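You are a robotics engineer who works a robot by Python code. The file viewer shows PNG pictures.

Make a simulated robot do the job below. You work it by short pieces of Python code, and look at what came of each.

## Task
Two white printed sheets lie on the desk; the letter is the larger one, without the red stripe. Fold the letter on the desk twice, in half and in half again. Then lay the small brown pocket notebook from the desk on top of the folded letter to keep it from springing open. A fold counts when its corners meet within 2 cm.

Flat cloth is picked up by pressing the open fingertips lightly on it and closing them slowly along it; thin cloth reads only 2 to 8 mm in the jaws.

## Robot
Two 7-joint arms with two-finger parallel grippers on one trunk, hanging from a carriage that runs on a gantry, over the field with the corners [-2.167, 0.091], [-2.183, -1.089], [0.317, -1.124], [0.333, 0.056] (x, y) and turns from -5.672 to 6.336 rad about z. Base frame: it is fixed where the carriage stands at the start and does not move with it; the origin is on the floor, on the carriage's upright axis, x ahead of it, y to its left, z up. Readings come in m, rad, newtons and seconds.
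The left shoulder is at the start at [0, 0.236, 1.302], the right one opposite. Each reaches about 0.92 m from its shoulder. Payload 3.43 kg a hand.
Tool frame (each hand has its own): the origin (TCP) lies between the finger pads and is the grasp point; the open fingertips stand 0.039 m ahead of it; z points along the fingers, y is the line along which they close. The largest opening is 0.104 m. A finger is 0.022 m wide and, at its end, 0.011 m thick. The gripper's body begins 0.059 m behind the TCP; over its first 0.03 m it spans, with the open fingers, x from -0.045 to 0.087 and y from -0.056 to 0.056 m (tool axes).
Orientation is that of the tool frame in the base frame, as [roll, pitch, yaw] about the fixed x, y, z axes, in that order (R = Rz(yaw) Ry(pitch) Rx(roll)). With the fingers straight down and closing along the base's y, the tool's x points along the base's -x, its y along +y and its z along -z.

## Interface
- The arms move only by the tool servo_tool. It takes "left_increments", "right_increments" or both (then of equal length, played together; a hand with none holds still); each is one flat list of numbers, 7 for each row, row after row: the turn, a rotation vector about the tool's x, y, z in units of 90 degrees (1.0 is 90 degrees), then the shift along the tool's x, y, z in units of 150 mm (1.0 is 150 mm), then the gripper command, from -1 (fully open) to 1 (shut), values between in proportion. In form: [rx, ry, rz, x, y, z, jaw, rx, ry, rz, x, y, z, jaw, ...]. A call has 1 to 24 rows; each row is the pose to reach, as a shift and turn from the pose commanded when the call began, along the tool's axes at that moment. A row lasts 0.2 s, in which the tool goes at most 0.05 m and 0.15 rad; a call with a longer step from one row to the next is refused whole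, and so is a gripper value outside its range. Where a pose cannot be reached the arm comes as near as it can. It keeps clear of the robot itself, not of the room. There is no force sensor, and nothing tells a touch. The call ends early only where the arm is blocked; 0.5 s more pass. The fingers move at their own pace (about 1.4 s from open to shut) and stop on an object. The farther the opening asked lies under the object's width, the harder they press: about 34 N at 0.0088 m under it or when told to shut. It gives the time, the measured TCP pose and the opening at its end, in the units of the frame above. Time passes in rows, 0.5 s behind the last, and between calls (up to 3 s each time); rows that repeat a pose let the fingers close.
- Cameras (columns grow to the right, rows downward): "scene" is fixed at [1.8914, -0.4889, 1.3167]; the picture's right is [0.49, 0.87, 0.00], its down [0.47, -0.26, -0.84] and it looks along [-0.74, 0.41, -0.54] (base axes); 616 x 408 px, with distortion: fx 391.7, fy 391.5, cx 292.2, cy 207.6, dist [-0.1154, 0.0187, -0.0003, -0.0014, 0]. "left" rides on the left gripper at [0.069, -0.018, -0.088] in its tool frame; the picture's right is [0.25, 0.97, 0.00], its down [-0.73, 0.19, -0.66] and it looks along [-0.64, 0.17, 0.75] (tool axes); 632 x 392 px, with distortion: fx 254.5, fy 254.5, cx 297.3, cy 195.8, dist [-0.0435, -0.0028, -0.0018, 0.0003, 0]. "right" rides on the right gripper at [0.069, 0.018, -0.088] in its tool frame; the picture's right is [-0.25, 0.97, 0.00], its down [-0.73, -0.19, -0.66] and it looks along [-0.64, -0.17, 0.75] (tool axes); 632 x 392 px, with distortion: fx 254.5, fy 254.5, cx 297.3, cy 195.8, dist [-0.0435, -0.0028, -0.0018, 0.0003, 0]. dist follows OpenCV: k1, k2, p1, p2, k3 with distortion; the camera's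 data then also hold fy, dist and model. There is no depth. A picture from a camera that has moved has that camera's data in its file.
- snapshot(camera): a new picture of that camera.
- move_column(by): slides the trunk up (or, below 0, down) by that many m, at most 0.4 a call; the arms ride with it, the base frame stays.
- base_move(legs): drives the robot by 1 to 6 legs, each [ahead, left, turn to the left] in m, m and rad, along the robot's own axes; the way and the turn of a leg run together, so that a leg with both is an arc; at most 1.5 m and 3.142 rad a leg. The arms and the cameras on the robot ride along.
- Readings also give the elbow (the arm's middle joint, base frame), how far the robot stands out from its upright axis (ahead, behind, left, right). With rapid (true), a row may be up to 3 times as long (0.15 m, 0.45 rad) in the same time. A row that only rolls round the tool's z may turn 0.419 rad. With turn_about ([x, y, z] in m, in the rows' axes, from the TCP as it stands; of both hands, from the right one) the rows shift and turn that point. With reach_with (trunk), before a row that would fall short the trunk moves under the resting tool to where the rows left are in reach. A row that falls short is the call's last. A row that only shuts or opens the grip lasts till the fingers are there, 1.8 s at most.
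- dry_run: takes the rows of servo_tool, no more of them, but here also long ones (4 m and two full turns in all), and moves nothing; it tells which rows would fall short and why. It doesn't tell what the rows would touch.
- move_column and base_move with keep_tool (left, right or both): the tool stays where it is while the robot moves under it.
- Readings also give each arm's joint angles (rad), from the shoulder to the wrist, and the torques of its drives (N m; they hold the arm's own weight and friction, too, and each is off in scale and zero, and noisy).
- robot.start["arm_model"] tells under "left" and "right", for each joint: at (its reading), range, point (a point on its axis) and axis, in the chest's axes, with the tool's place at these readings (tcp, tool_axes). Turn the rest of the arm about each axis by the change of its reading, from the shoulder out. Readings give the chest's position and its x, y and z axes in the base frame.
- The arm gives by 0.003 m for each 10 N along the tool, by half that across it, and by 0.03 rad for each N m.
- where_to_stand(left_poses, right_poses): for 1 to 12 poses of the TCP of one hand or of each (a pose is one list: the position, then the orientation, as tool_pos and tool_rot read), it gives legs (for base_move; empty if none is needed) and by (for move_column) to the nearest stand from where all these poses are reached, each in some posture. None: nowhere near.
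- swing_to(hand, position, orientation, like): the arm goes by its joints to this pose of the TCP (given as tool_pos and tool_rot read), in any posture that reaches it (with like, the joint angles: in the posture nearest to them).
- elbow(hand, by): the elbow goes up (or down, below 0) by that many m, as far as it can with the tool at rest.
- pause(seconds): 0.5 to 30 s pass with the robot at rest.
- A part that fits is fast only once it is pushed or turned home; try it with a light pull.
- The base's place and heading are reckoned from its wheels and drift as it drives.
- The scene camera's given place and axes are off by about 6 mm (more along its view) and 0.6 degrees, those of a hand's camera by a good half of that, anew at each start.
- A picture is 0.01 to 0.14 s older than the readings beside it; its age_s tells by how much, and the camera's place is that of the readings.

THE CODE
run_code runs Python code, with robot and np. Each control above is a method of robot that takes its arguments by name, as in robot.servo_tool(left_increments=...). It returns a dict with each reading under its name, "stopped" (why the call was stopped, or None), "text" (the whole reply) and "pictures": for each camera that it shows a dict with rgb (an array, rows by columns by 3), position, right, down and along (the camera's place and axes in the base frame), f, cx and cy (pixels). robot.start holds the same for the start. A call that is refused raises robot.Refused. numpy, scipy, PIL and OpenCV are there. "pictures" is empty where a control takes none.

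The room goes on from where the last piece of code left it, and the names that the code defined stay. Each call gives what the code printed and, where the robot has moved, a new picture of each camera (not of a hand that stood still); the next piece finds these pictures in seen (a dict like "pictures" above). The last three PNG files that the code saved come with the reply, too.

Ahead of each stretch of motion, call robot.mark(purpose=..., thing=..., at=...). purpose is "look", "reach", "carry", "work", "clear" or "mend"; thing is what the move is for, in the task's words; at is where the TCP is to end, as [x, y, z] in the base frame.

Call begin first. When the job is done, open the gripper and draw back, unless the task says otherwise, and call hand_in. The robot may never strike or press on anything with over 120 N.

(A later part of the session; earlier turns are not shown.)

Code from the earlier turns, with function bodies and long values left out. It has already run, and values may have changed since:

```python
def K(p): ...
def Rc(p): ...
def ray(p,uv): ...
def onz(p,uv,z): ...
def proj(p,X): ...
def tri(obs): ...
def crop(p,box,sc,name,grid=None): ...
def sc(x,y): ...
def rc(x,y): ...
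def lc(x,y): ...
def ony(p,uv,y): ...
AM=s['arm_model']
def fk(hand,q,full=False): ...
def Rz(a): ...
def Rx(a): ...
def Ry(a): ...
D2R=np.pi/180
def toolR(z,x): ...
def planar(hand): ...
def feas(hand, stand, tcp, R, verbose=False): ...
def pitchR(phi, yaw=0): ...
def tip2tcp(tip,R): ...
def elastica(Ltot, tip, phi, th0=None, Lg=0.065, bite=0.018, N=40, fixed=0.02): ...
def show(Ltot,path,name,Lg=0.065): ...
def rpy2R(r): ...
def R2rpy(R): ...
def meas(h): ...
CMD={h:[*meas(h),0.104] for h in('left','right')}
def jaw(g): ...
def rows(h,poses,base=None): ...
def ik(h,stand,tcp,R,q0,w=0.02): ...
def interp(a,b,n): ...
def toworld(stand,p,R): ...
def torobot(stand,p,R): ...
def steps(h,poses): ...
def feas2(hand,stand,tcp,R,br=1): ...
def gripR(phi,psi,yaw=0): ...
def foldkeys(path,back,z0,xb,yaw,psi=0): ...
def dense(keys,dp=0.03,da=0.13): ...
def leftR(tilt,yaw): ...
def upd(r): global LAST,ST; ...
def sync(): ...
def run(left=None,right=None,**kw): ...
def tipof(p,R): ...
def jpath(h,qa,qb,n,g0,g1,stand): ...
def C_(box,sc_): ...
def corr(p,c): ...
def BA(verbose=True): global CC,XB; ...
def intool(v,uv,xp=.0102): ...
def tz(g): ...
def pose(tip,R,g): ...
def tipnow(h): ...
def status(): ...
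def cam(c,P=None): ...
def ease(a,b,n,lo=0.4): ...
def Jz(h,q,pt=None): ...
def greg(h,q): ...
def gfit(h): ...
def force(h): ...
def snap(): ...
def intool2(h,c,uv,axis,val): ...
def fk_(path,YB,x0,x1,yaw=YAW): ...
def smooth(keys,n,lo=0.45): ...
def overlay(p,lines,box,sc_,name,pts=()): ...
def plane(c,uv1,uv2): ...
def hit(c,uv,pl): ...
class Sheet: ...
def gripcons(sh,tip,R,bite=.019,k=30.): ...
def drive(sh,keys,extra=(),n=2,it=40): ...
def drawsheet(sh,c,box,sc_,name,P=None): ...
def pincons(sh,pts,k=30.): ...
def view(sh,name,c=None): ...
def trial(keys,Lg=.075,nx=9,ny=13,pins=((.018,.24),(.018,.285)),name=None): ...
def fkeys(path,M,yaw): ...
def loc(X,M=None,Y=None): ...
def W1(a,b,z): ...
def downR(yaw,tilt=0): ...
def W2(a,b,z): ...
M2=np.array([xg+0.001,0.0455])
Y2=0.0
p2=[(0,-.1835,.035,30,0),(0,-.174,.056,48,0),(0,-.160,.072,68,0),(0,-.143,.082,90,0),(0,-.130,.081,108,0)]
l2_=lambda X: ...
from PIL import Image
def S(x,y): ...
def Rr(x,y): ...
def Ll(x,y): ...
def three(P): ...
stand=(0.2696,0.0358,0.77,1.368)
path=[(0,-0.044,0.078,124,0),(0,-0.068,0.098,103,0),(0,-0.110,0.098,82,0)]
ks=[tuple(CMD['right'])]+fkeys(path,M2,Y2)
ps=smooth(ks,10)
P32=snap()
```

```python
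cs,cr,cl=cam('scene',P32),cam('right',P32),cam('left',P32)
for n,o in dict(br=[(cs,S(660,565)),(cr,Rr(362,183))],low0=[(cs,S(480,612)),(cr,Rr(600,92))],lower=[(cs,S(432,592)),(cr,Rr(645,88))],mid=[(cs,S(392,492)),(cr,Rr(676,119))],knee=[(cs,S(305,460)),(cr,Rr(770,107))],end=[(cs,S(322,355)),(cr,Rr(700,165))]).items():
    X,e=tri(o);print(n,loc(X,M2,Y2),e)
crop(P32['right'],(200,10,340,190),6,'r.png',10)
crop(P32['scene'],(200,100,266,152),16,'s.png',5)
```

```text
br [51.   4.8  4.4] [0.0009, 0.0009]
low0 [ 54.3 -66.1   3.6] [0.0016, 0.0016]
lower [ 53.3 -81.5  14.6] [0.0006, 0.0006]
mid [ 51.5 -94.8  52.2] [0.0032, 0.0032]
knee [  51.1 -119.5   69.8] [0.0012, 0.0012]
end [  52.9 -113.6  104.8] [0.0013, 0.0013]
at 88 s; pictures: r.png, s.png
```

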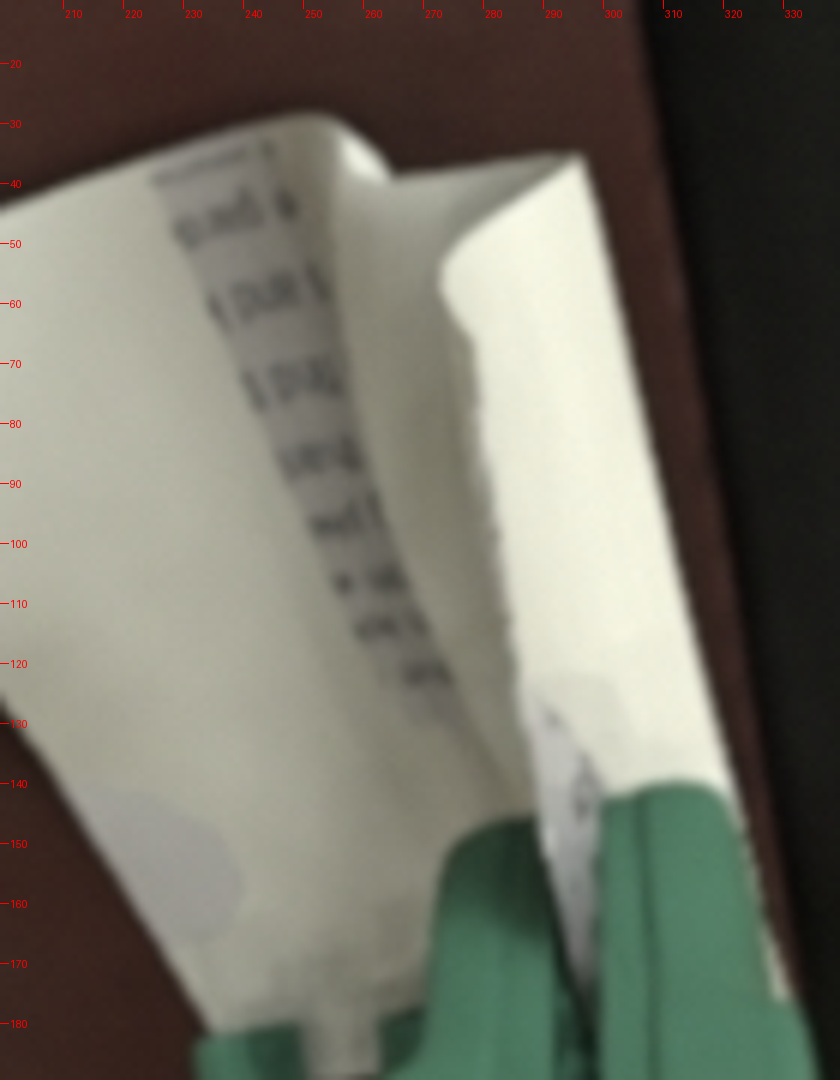

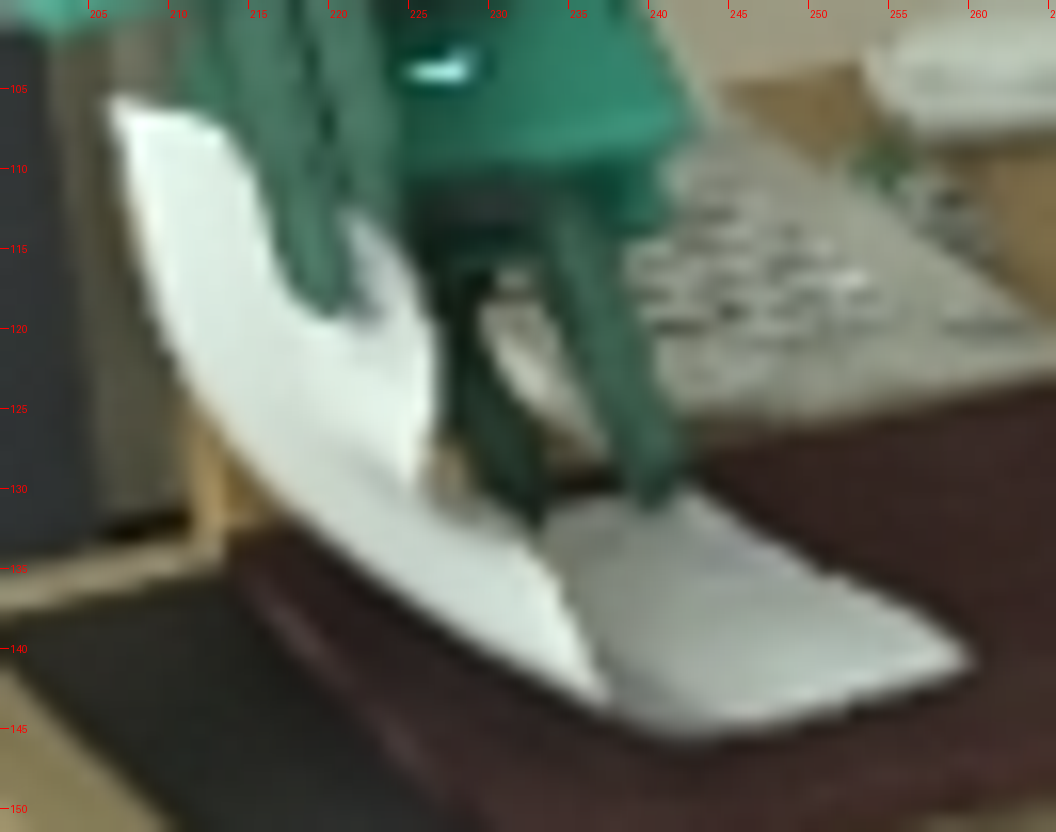

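```python
path=[(0,-0.146,0.078,66,0),(0,-0.166,0.058,50,0),(0,-0.181,0.036,32,0)]
ks=[tuple(CMD['right'])]+fkeys(path,M2,Y2)
ps=smooth(ks,9)
t=robot.dry_run(right_increments=rows('right',ps))['text'][:300];print(steps('right',ps),t)
if t.startswith('every'):
    robot.mark(purpose='mend',thing='letter (open the flap again)',at=[float(v) for v in ps[-1][0]])
    r=run(right=ps)
    status()
    P33=snap();three(P33)
    crop(P33['scene'],(170,85,285,175),9,'s.png',10)
```

```text
(np.float64(0.0177), 0.1156) every row is in reach
left tip [0.5952 0.0152 0.7759] err mm [ 1.4 -1.9  5.1] rot [-0.002 -0.014 -0.005] gap 0.0221 
   q [-1.342, -0.456, 0.726, 0.934, 1.941, 0.623, 1.148] tq [0.38, 3.71, 5.91, 6.84, 0.25, 0.47, -0.01] elb [0.1088, 0.2029, 1.0783]
right tip [ 0.6693 -0.1339  0.8025] err mm [0.4 1.3 1.6] rot [0.002 0.006 0.001] gap 0.0014 
   q [1.471, -0.344, 0.148, 1.532, 2.822, 2.655, -1.723] tq [1.94, 4.92, 7.94, 8.98, 0.77, 1.14, 0.11] elb [0.3941, -0.1009, 1.0479]
[0.2696, 0.0358, 0.77] [0.2681, 0.0369, 1.3666] 90.8
at 91 s; pictures: scene, right, r.png, l.png, s.png
```

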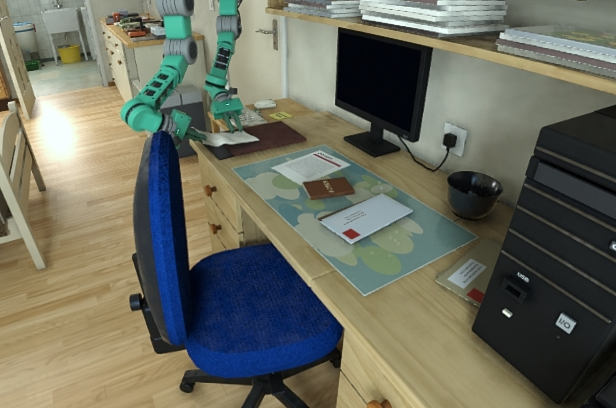

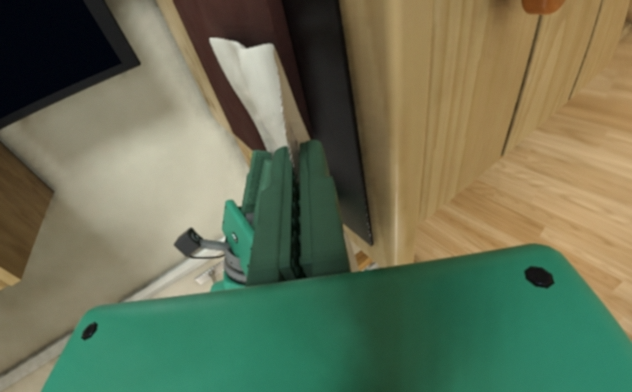

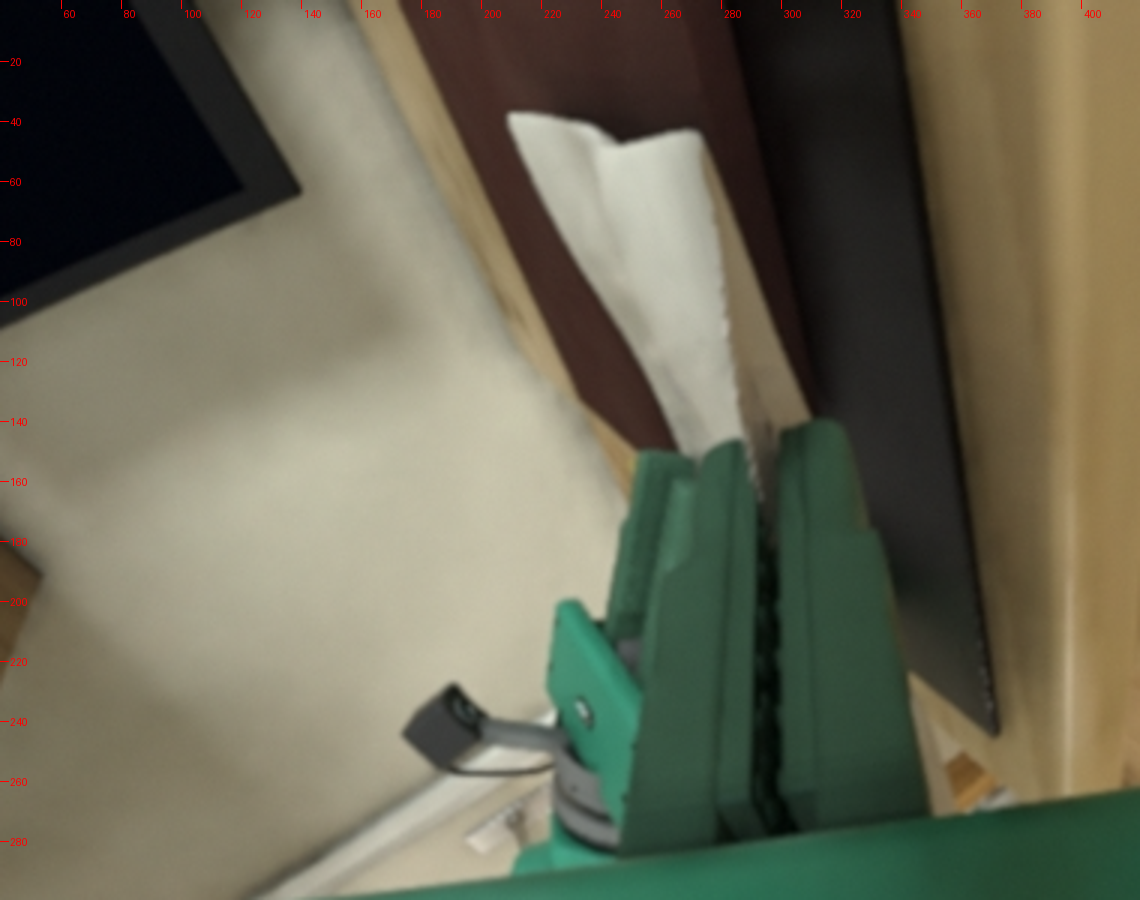

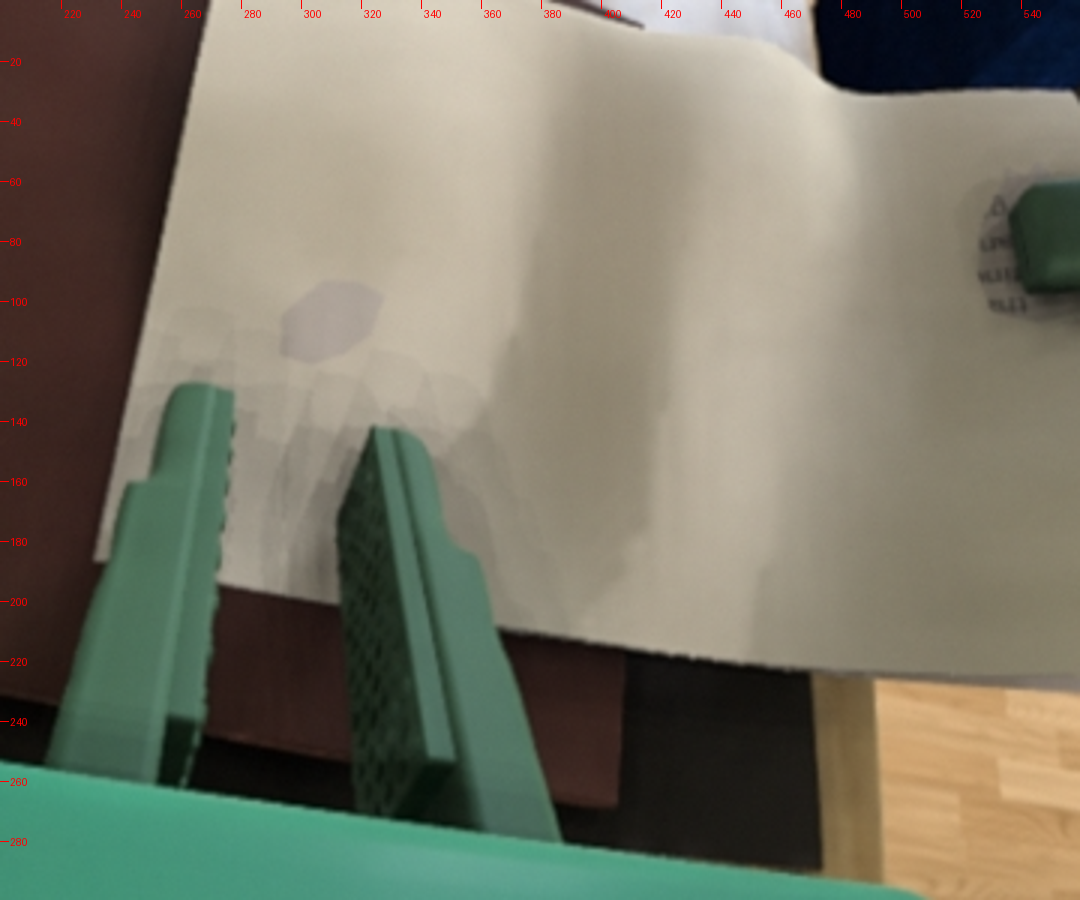

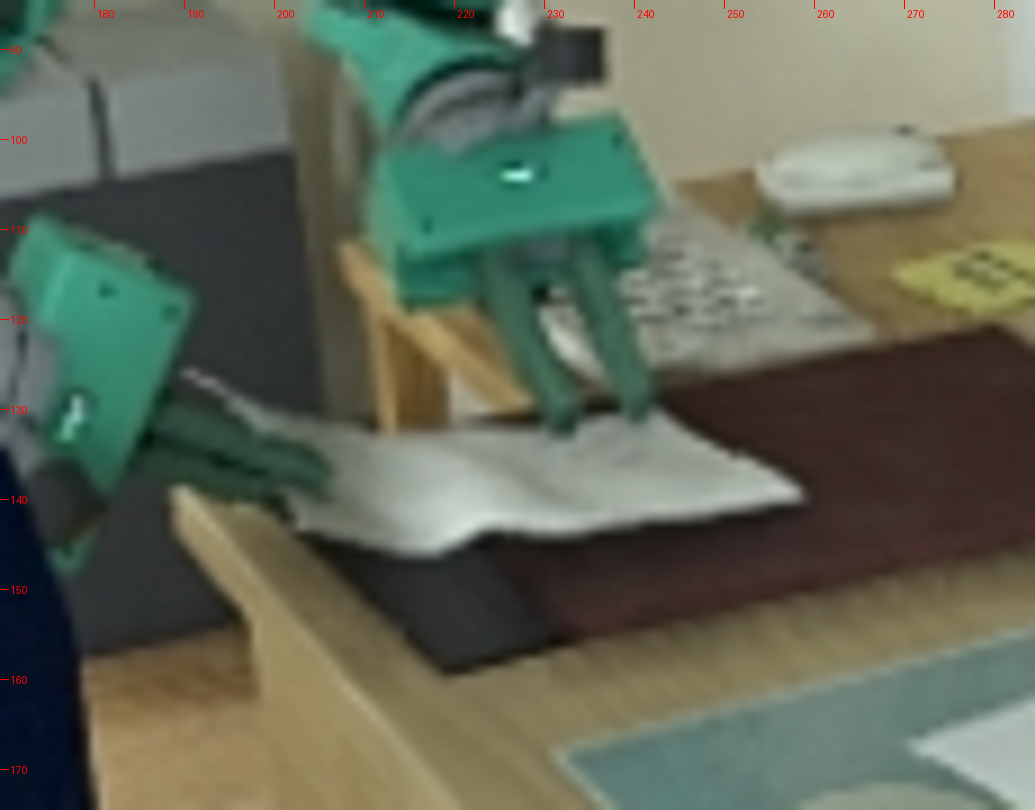

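```python
cs,cr,cl=cam('scene',P33),cam('right',P33),cam('left',P33)
def S9(x,y): return (170+x/9-.5,85+y/9-.5)
for n,o in dict(br=[(cs,S9(806,496)),(cr,Rr(507,114))],lower=[(cs,S9(560,536)),(cr,Rr(595,124))],mid=[(cs,S9(484,533)),(cr,Rr(620,145)),(cl,Ll(845,93))],knee=[(cs,S9(430,553)),(cr,Rr(680,131)),(cl,Ll(765,42))],end=[(cs,S9(295,525)),(cr,Rr(700,133))]).items():
    X,e=tri(o);print(n,loc(X,M2,Y2),e)
print('bl',loc(onz(cl,Ll(94,560),0.765),M2,Y2))
print('book front right',onz(cl,Ll(645,28),0.763),'book front left',onz(cl,Ll(618,808),0.763))
Image.fromarray(P33['left']['rgb']).resize((1264,784),Image.BICUBIC).save('l.png')
print(CMD['left'][0],CMD['left'][2],np.round(CMD['left'][1],3))
```

```text
br [49.7  0.9 11.1] [0.0004, 0.0004]
lower [  49.8 -101.    18. ] [0.0013, 0.0013]
mid [  46.9 -137.6   26.7] [0.0077, 0.0028, 0.0093]
knee [  52.  -141.7   20.2] [0.0109, 0.0038, 0.0134]
end [  56.8 -204.    45.4] [0.0013, 0.0013]
bl [-95.4  -0.9   0. ]
book front right [ 0.7533 -0.0681  0.763 ] book front left [ 0.5448 -0.06    0.763 ]
[0.5742 0.0174 0.7836] 0.022 [[ 0.559 -0.006  0.829]
 [-0.    -1.    -0.007]
 [ 0.829  0.003 -0.559]]
at 91 s; pictures: l.png
```

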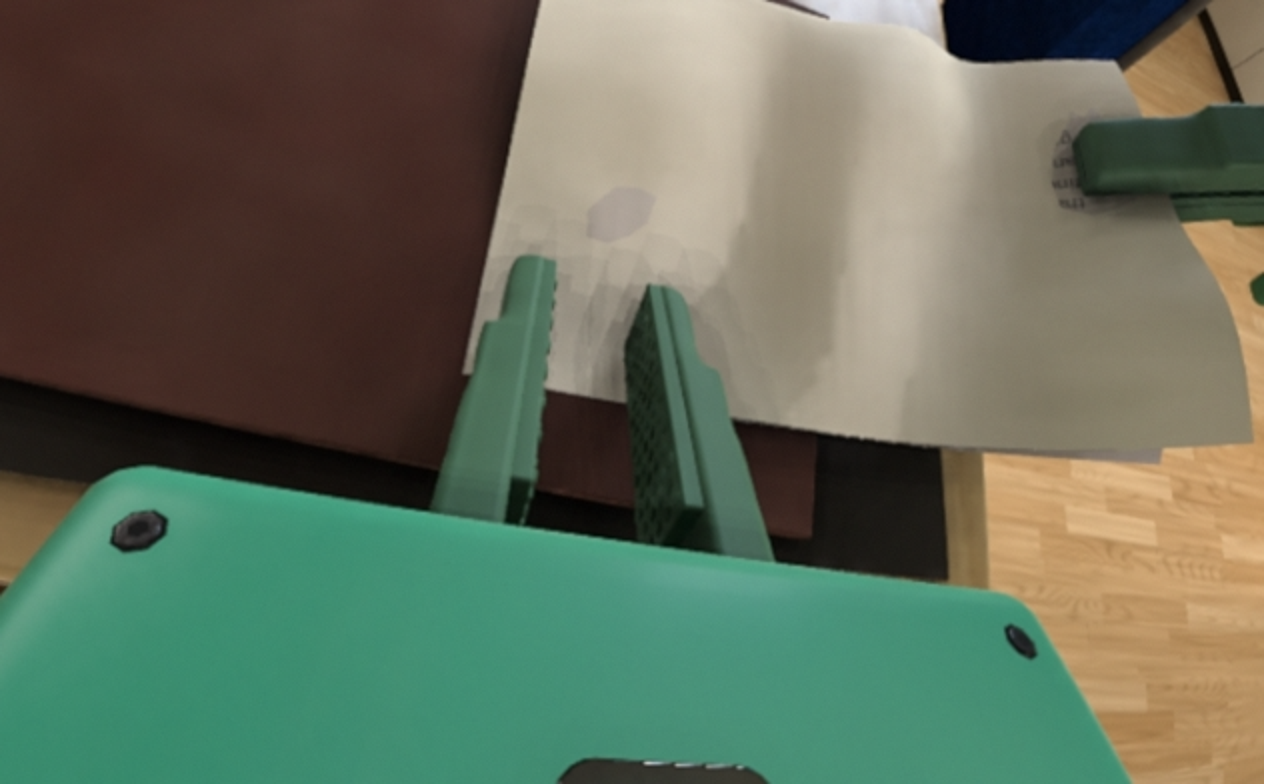

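```python
def mandrel(fx,fy,z,g=0.08,yaw=-10,tilt=56):
    # (fx,fy): contact corner on the outer face of the front finger
    R=leftR(tilt,yaw*D2R);lat=Rz(yaw*D2R)@[0,1,0];fw=Rz(yaw*D2R)@[1,0,0]
    tip=np.array([fx,fy,0])+lat*(g/2+0.011)+fw*0.011*np.cos(tilt*D2R);tip[2]=z
    return pose(tip,R,g)
YF=-0.0580
km=mandrel(0.699,YF,0.7705);print(km[0],km[0]+tz(0.08)*km[1][:,2])
kl=[tuple(CMD['left']),pose([0.600,0.015,0.795],leftR(56,0),0.03),mandrel(0.675,YF+0.004,0.806,0.07,-8),mandrel(0.699,YF,0.795),km]
pl=smooth(kl,11);print(steps('left',pl))
print(robot.dry_run(left_increments=rows('left',pl))['text'][:300])
def arc(al,r=0.0855,yf=None,dph=0,zf=0.002):
    yf=(YF-M2[1]) if yf is None else yf
    return (0,yf-r*np.cos(al*D2R),zf+r*np.sin(al*D2R),al+dph,0)
for end in (70,80,88):
    path=[arc(40,dph=9),arc(56,dph=10),arc(end,dph=4)]
    pr=smooth([tuple(CMD['right'])]+fkeys(path,M2,Y2),11)
    L_=pl+[pl[-1]]*len(pr);R_=[tuple(CMD['right'])]*len(pl)+pr
    print(end,robot.dry_run(left_increments=rows('left',L_),right_increments=rows('right',R_))['text'][:400])
```

```text
[ 0.6858 -0.0039  0.7898] [ 0.7139 -0.0088  0.7705]
(np.float64(0.0206), 0.0279)
every row is in reach
70 every row is in reach
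80 every row is in reach
88 every row is in reach
at 91 s; pictures: scene
```

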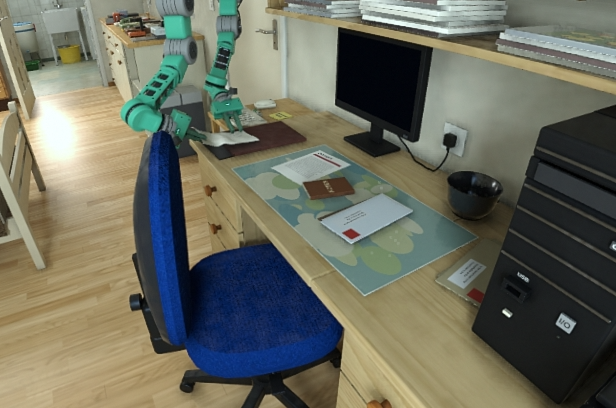

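```python
robot.mark(purpose='mend',thing='letter (hold the middle line down for the second fold)',at=[float(v) for v in km[0]])
r=run(left=pl)
status();print(force('left'))
P34=snap()
crop(P34['scene'],(170,85,285,175),9,'s.png',10)
crop(P34['right'],(40,0,420,300),3,'r.png',20)
crop(P34['left'],(0,0,632,300),2,'l.png',20)
```

```text
left tip [ 0.7147 -0.01    0.7763] err mm [ 0.6 -0.8  5.4] rot [-0.007 -0.012 -0.005] gap 0.0802 
   q [-1.185, -0.063, 0.639, 0.602, 2.281, 0.321, 0.813] tq [0.36, 7.89, 7.14, 7.5, -0.03, 0.26, -0.15] elb [0.2036, 0.1616, 1.0905]
right tip [ 0.6677 -0.1334  0.8009] err mm [-1.3  1.9  0. ] rot [ 0.     0.003 -0.   ] gap 0.0014 
   q [1.473, -0.344, 0.148, 1.534, 2.824, 2.651, -1.721] tq [1.12, 4.61, 6.68, 8.22, 0.76, 1.35, 0.11] elb [0.3941, -0.1009, 1.0479]
[0.2696, 0.0358, 0.77] [0.2681, 0.0368, 1.3667] 93.6
('Fz 8.1', 'res', array([ 0.36, -5.17, -4.24, -5.08,  0.2 ,  1.08, -0.05]), 'Jz', array([-0.  ,  0.64,  0.65,  0.53, -0.04, -0.12, -0.  ]))
at 94 s; pictures: scene, left, s.png, r.png, l.png
```

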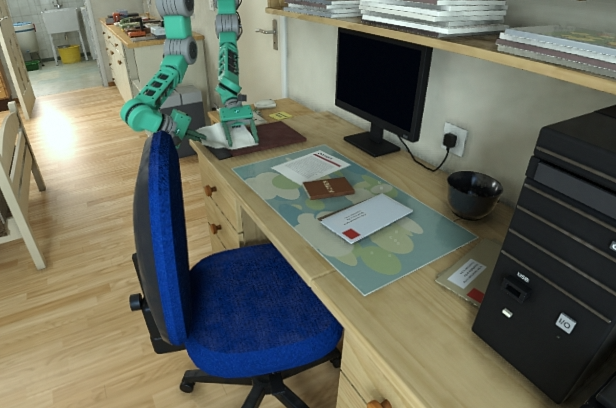

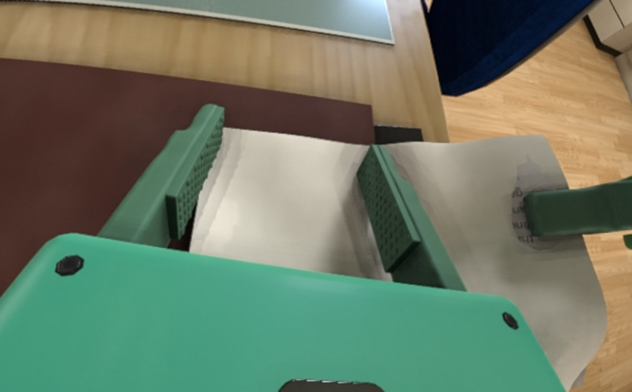

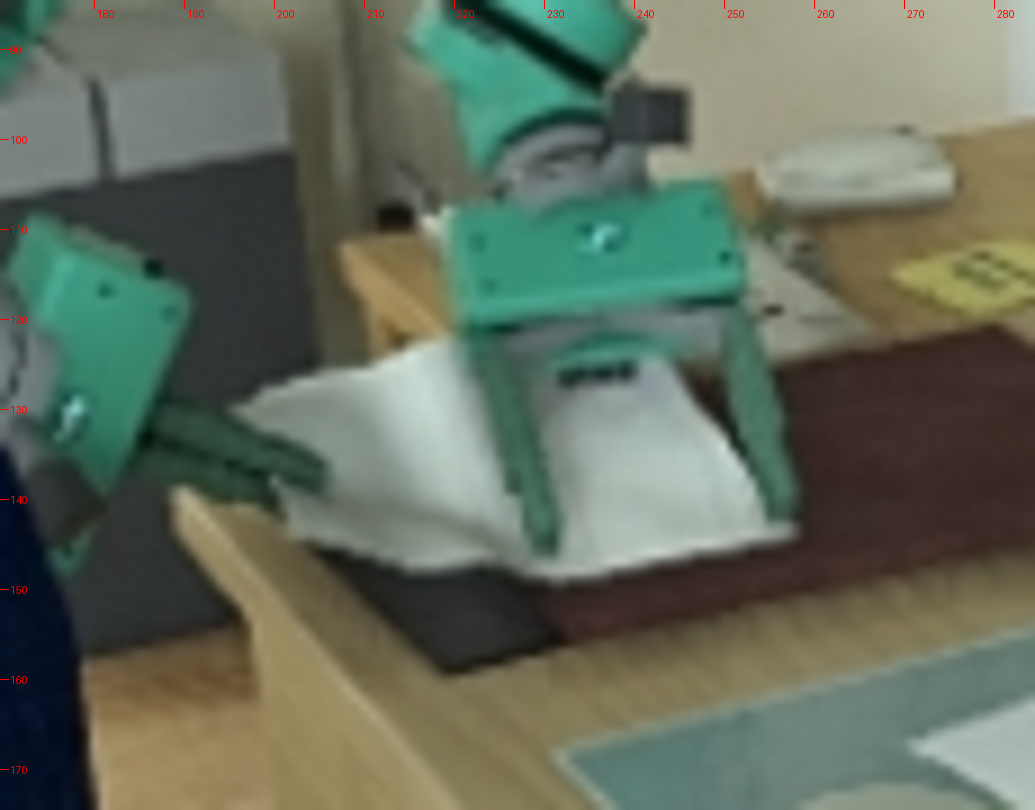

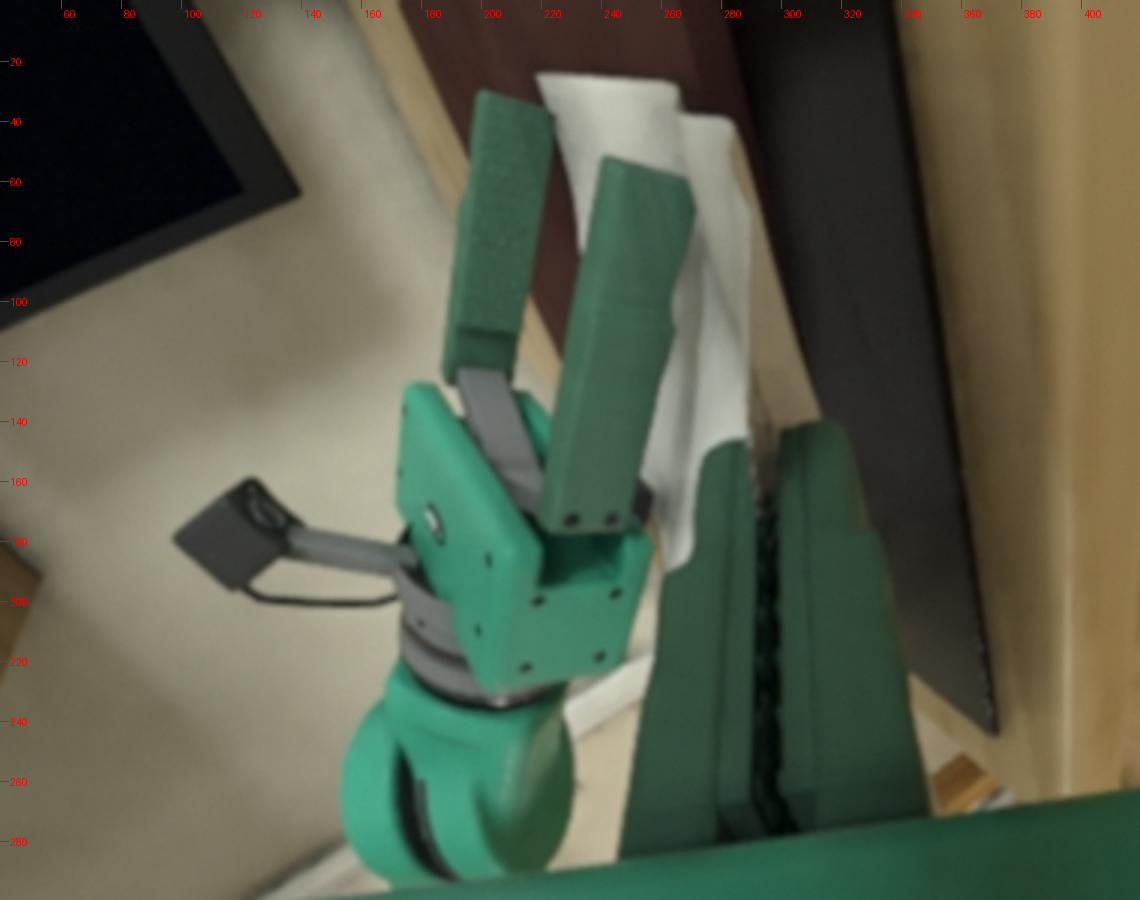

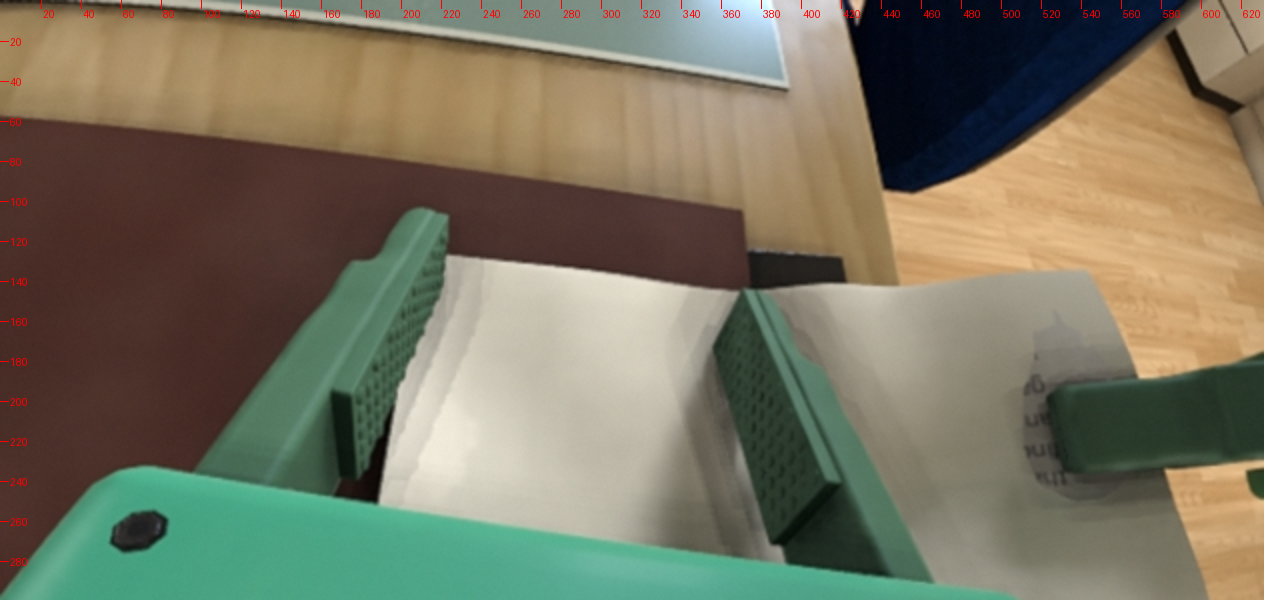

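```python
cs,cr,cl=cam('scene',P34),cam('right',P34),cam('left',P34)
def L2(x,y): return (x/2-.5,y/2-.5)
for n,o in dict(br=[(cs,S9(798,535)),(cr,Rr(537,73))],low=[(cs,S9(550,580)),(cr,Rr(678,86))],end=[(cs,S9(288,535)),(cr,Rr(735,125)),(cl,L2(1088,271))],
   ftop=[(cl,L2(765,292)),(cr,Rr(604,157))],rtip=[(cl,L2(1062,390)),(cr,Rr(705,465))]).items():
    X,e=tri(o);print(n,loc(X,M2,Y2),e)
print('br on z',loc(onz(cr,Rr(537,73),0.765),M2,Y2))
print('finger contact',loc(onz(cr,Rr(695,205),0.765),M2,Y2))
for uv in [(447,255),(600,271),(745,289)]: print('crease',loc(onz(cl,L2(*uv),0.765),M2,Y2))
for uv in [(440,320),(400,400),(380,503)]: print('back edge',loc(onz(cl,L2(*uv),0.765),M2,Y2))
p,R=meas('left')[:2];tp_=tipnow('left');print('outer corner',loc(tp_+R[:,1]*0.051-R[:,0]*0.011,M2,Y2),'back finger inner',loc(tp_-R[:,1]*0.04-R[:,0]*0.011,M2,Y2))
print('right tip',loc(tipnow('right'),M2,Y2))
```

```text
br [57.6 -6.9 -0.9] [0.0002, 0.0002]
low [  51.1 -107.2    0.6] [0.0001, 0.0001]
end [  52.7 -204.4   39.4] [0.0022, 0.0039, 0.0035]
ftop [  43.  -101.6   19.7] [0.0003, 0.0003]
rtip [   7.8 -170.7   44.2] [0.0025, 0.0025]
br on z [57.6 -9.4  0. ]
finger contact [ 25.2 -95.2   0. ]
crease [ 57.2 -15.    0. ]
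crease [ 55.7 -59.6   0. ]
crease [  53.4 -107.4    0. ]
back edge [ 37.4 -13.9   0. ]
back edge [14.7 -4.8  0. ]
back edge [-11.5  -1.5   0. ]
outer corner [  30.7 -104.6    2.4] back finger inner [ 47.  -15.1   1.9]
right tip [  -1.3 -178.9   35.9]
at 94 s; pictures: none, as the robot has not moved
```

```python
YF=-0.0598
l0=tuple(CMD['left']);r0=tuple(CMD['right'])
lu=mandrel(0.699,-0.0585,0.7805);lu2=mandrel(0.699,YF,0.7805);ld=mandrel(0.699,YF,0.770)
r1=(r0[0]+[0,0.0052,0],r0[1],r0[2])
Lp=[interp(l0,lu,2)[0],lu,lu2,lu2,interp(lu2,ld,2)[0],ld]
Rp=[r0,r0,interp(r0,r1,2)[0],r1,r1,r1]
robot.mark(purpose='mend',thing='letter (fingertip on the middle line)',at=[float(v) for v in ld[0]])
r=run(left=Lp,right=Rp)
status();print(force('left'))
P35=snap()
crop(P35['scene'],(170,85,285,175),9,'s.png',10)
crop(P35['right'],(40,0,420,300),3,'r.png',20)
crop(P35['left'],(0,0,632,300),2,'l.png',20)
```

```text
left tip [ 0.7135 -0.0116  0.776 ] err mm [-0.7 -0.7  5.6] rot [-0.005 -0.012 -0.003] gap 0.0802 
   q [-1.189, -0.065, 0.639, 0.604, 2.278, 0.326, 0.815] tq [-0.47, 9.11, 7.61, 7.69, 0.15, 0.22, -0.02] elb [0.2036, 0.1616, 1.0905]
right tip [ 0.6689 -0.1294  0.8024] err mm [-0.1  0.7  1.5] rot [ 0.     0.003 -0.002] gap 0.0014 
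   q [1.461, -0.353, 0.143, 1.546, 2.85, 2.627, -1.691] tq [0.83, 4.28, 6.5, 8.04, 0.85, 1.45, 0.09] elb [0.3943, -0.0995, 1.0476]
[0.2696, 0.0358, 0.77] [0.2681, 0.0368, 1.3667] 95.5
('Fz 7.4', 'res', array([-0.47, -3.92, -3.76, -4.88,  0.38,  1.04,  0.08]), 'Jz', array([-0.  ,  0.64,  0.65,  0.53, -0.04, -0.12, -0.  ]))
at 96 s; pictures: scene, right, s.png, r.png, l.png
```

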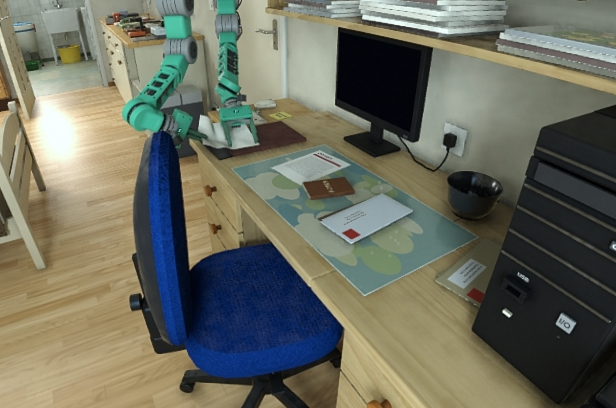

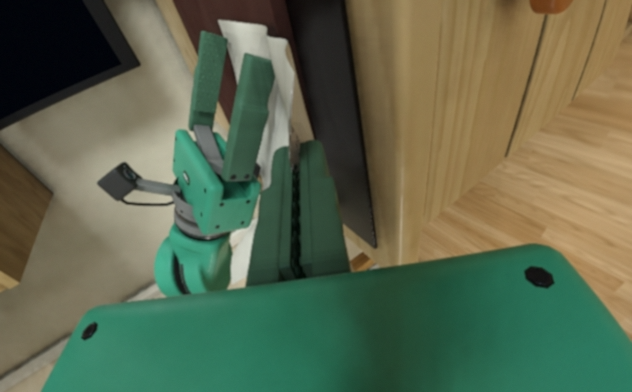

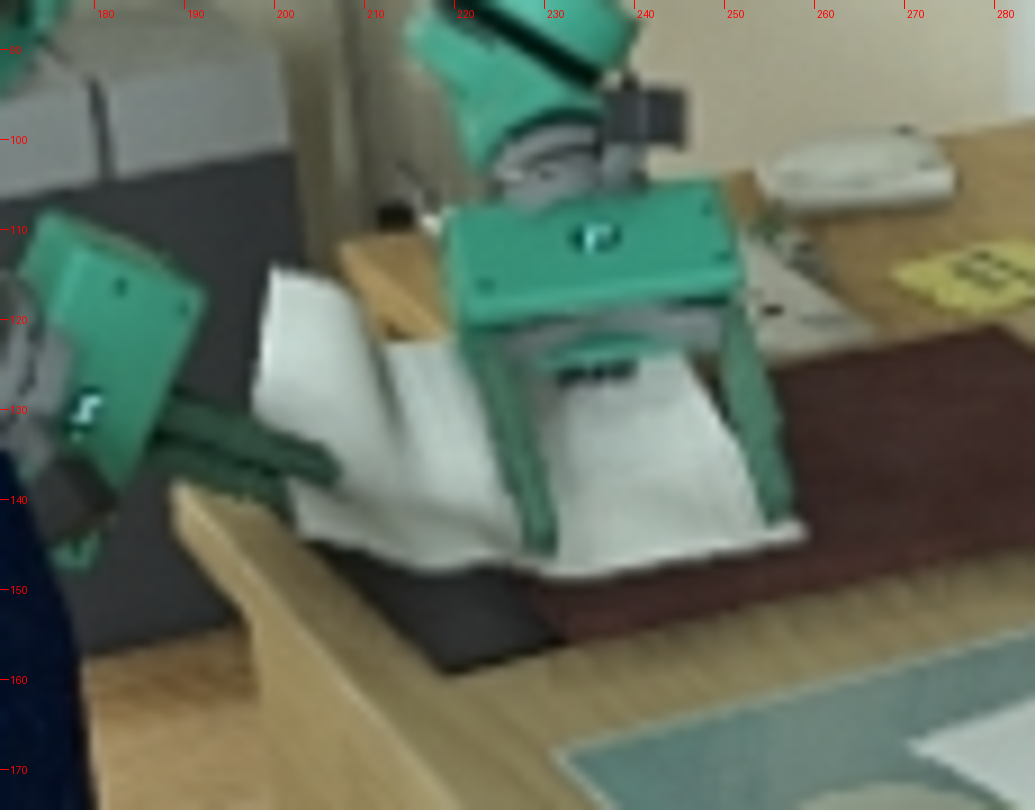

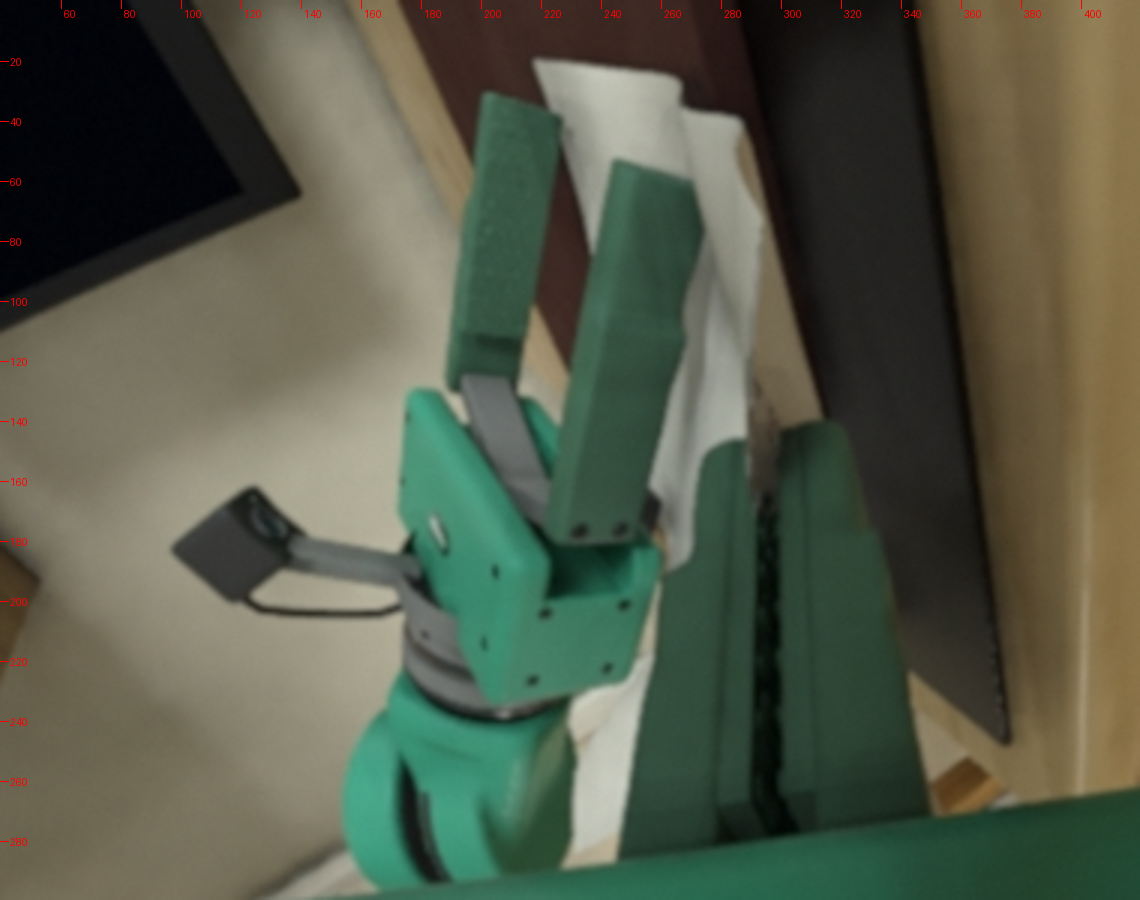

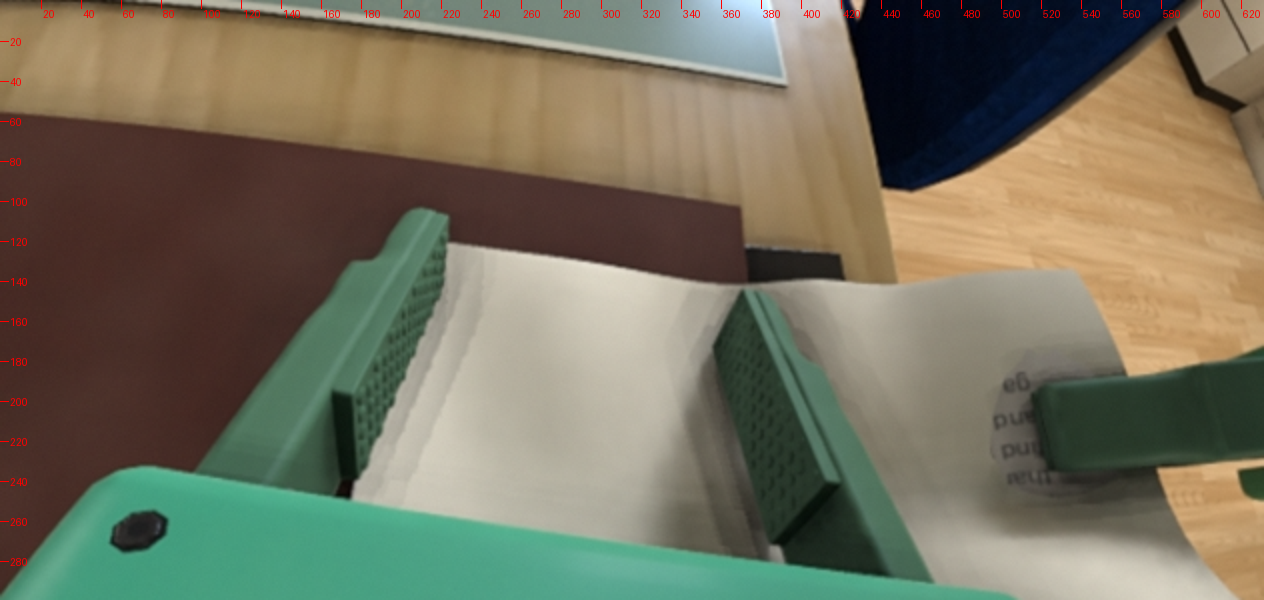

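```python
cs,cr,cl=cam('scene',P35),cam('right',P35),cam('left',P35)
for n,o in dict(br=[(cs,S9(809,536)),(cr,Rr(532,59))],low=[(cs,S9(560,578)),(cr,Rr(680,78))],end=[(cs,S9(298,530)),(cl,L2(1078,271))]).items():
    X,e=tri(o);print(n,loc(X,M2,Y2),e)
print('br on z',loc(onz(cr,Rr(532,59),0.765),M2,Y2))
p,R=meas('left')[:2];tp_=tipnow('left');print('outer corner',loc(tp_+R[:,1]*0.051-R[:,0]*0.011,M2,Y2),'back finger inner',loc(tp_-R[:,1]*0.04-R[:,0]*0.011,M2,Y2))
print('right tip',loc(tipnow('right'),M2,Y2))
# edge of the paper in the jaws, seen by the left camera
pr_,Rr_=meas('right')[:2]
for uv in [(1078,271),(1128,368),(1158,470),(1190,550)]:
    o,d=ray(cl,L2(*uv));t=((pr_-o)@Rr_[:,1])/(d@Rr_[:,1]);X=o+t*d;print(np.round(Rr_.T@(X-tipnow('right'))*1e3,1))
Image.fromarray(P35['left']['rgb']).resize((1264,784),Image.BICUBIC).save('l.png')
```

```text
br [61.  -3.8 -0.4] [0.0004, 0.0004]
low [  51.9 -103.5    0.7] [0.0001, 0.0001]
end [  46.8 -199.6   39.6] [0.0006, 0.0006]
br on z [60.9 -3.8  0. ]
outer corner [  29.5 -106.2    1.9] back finger inner [ 45.6 -16.6   1.7]
right tip [  -0.1 -174.9   37.4]
[ 43.   -0.  -15.5]
[ 13.8   0.  -20.6]
[-13.4  -0.  -21.2]
[-33.5  -0.  -24.1]
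at 96 s; pictures: l.png
```

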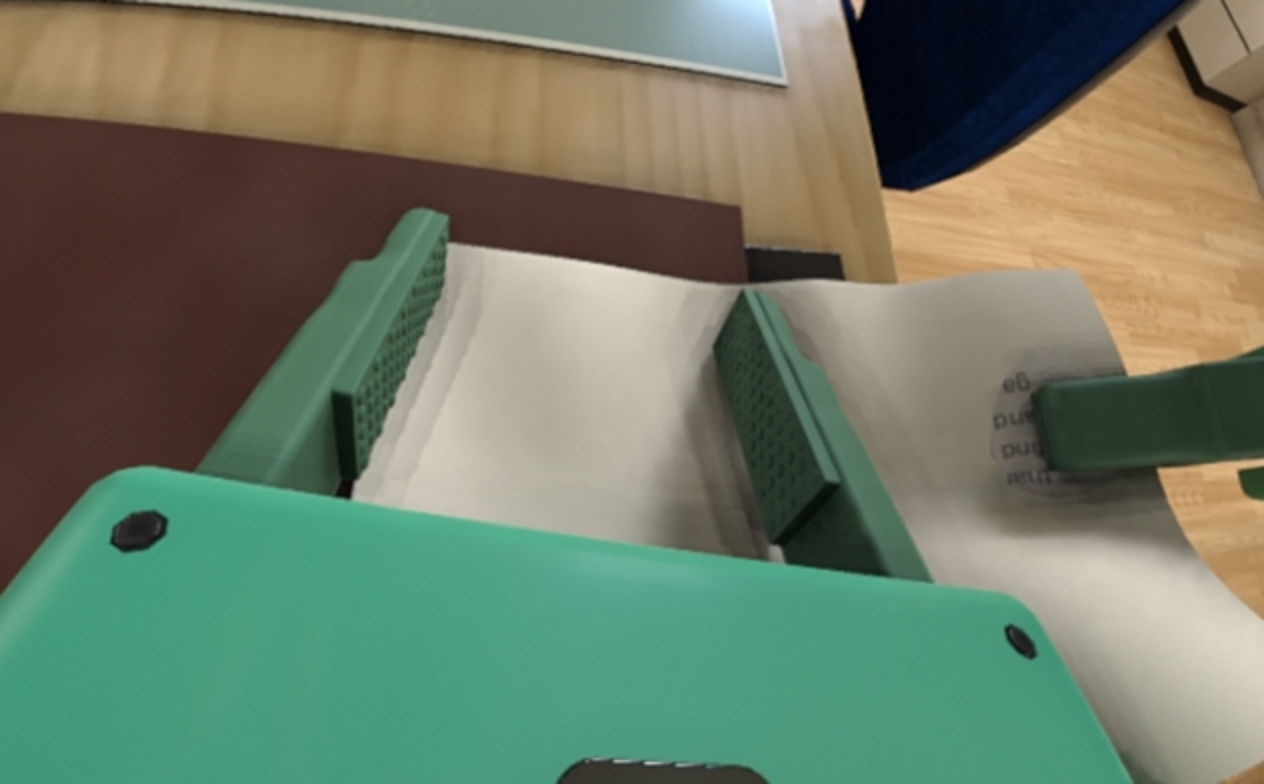

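```python
a_=loc(onz(cl,L2(449,243),0.765),M2,Y2);b_=loc(onz(cl,L2(735,283),0.766),M2,Y2);print(a_,b_,np.degrees(np.arctan2(a_[0]-b_[0],a_[1]-b_[1])))
print(loc(onz(cl,L2(357,480),0.775),M2,Y2))
Y3=-4.3*D2R
brw=np.array([M2[0]+0.0608,M2[1]-0.0038,0]);M3=(brw+Rz(Y3)@[-0.050,0,0])[:2]
print(M3,'outer corner',loc(tp_+R[:,1]*0.051-R[:,0]*0.011,M3,Y3),'right tip',loc(tipnow('right'),M3,Y3))
def arc3(al,r=0.0825,dph=0,yf=-0.1065,zf=0.002): return (0,yf-r*np.cos(al*D2R),zf+r*np.sin(al*D2R),al+dph,0)
for d1,d2 in ((4,6),(8,10),(11,14)):
  for end in (88,):
    path=[arc3(38,0.0815,d1),arc3(56,dph=d2),arc3(72,dph=d2/2),arc3(end,dph=2)]
    pr=smooth([tuple(CMD['right'])]+fkeys(path,M3,Y3),12)
    print(d1,d2,end,steps('right',pr),robot.dry_run(right_increments=rows('right',pr))['text'][:300])
```

```text
[ 60.2 -16.6   0. ] [  53.7 -105.3    1. ] 4.1911844670345575
[-8.  1. 10.]
[0.6799 0.0454] outer corner [  26.5 -104.5    1.9] right tip [   2.1 -175.1   37.4]
4 6 88 (np.float64(0.0124), 0.0974) right hand would fall short: row 2, 3, 4, 5, 6, 7, 8, 9, 10, 11, 12 (row 2: joint 5 at its end (1 is at the shoulder); short by 0.006 m and 0.07 rad; another posture of the arm reaches the last pose; with reach_with the robot looks for a place from which the rows are in reach)
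8 10 88 (np.float64(0.0137), 0.097) right hand would fall short: row 3, 4, 5, 6, 7, 8, 9, 10, 11, 12 (row 3: joint 5 at its end (1 is at the shoulder); short by 0.009 m and 0.122 rad; another posture of the arm reaches the last pose; with reach_with the robot looks for a place from which the rows are in reach)
11 14 88 (np.float64(0.0171), 0.0968) right hand would fall short: row 3, 4, 5, 6, 7, 8, 9, 10, 11, 12 (row 3: joint 5 at its end (1 is at the shoulder); short by 0.008 m and 0.122 rad; another posture of the arm reaches the last pose; with reach_with the robot looks for a place from which the rows are in reach)
at 96 s; pictures: scene
```

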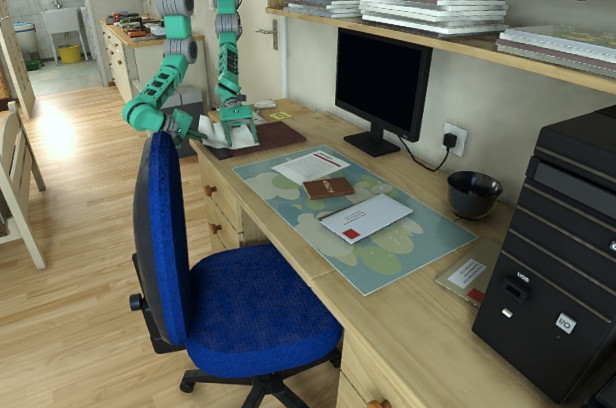

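```python
def arc3(al,r=0.0825,dph=0,dy=0,yf=-0.1055,zf=0.002): return (0,yf-r*np.cos(al*D2R),zf+r*np.sin(al*D2R),al+dph,dy)
C3={}
for i,path in enumerate(([arc3(38,0.081,8,4.3),arc3(56,0.082,10,4.3),arc3(72,0.083,6,2),arc3(88,0.083,2,0)],
             [arc3(38,0.081,10,5.5),arc3(56,0.082,12,5.5),arc3(72,0.083,8,2),arc3(88,0.083,2,0)],
             [arc3(38,0.081,13,4.3),arc3(56,0.082,14,4.3),arc3(72,0.083,9,2),arc3(88,0.083,2,0)],
             [arc3(38,0.081,4,7),arc3(56,0.082,8,7),arc3(72,0.083,6,3),arc3(88,0.083,2,0)])):
    pr=smooth([tuple(CMD['right'])]+fkeys(path,M3,Y3),12);C3[i]=pr
    print(i,steps('right',pr),robot.dry_run(right_increments=rows('right',pr))['text'][:200],[round(float(feas2('right',stand,p[0],p[1])[0]),2) for p in pr])
```

```text
0 (np.float64(0.0127), 0.0966) right hand would fall short: row 4, 5 (row 4: joint 5 at its end (1 is at the shoulder); short by 0.007 m and 0.087 rad; another posture of the arm reaches the last pose; with reach_with the robot loo [0.01, -0.01, -0.03, -0.03, -0.02, 0.0, 0.05, 0.08, 0.17, 0.26, 0.38, 0.43]
1 (np.float64(0.013), 0.0972) every row is in reach [0.02, 0.0, -0.01, -0.02, -0.01, 0.02, 0.06, 0.09, 0.18, 0.26, 0.38, 0.43]
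2 (np.float64(0.0141), 0.0967) right hand would fall short: row 4 (row 4: joint 5 at its end (1 is at the shoulder); short by 0.007 m and 0.087 rad; another posture of the arm reaches the last pose; with reach_with the robot looks  [0.01, -0.0, -0.02, -0.02, -0.01, 0.01, 0.06, 0.1, 0.18, 0.26, 0.38, 0.43]
3 (np.float64(0.0116), 0.0981) every row is in reach [0.02, 0.02, 0.0, 0.03, -0.0, 0.02, 0.06, 0.12, 0.18, 0.26, 0.38, 0.43]
at 96 s; pictures: scene
```

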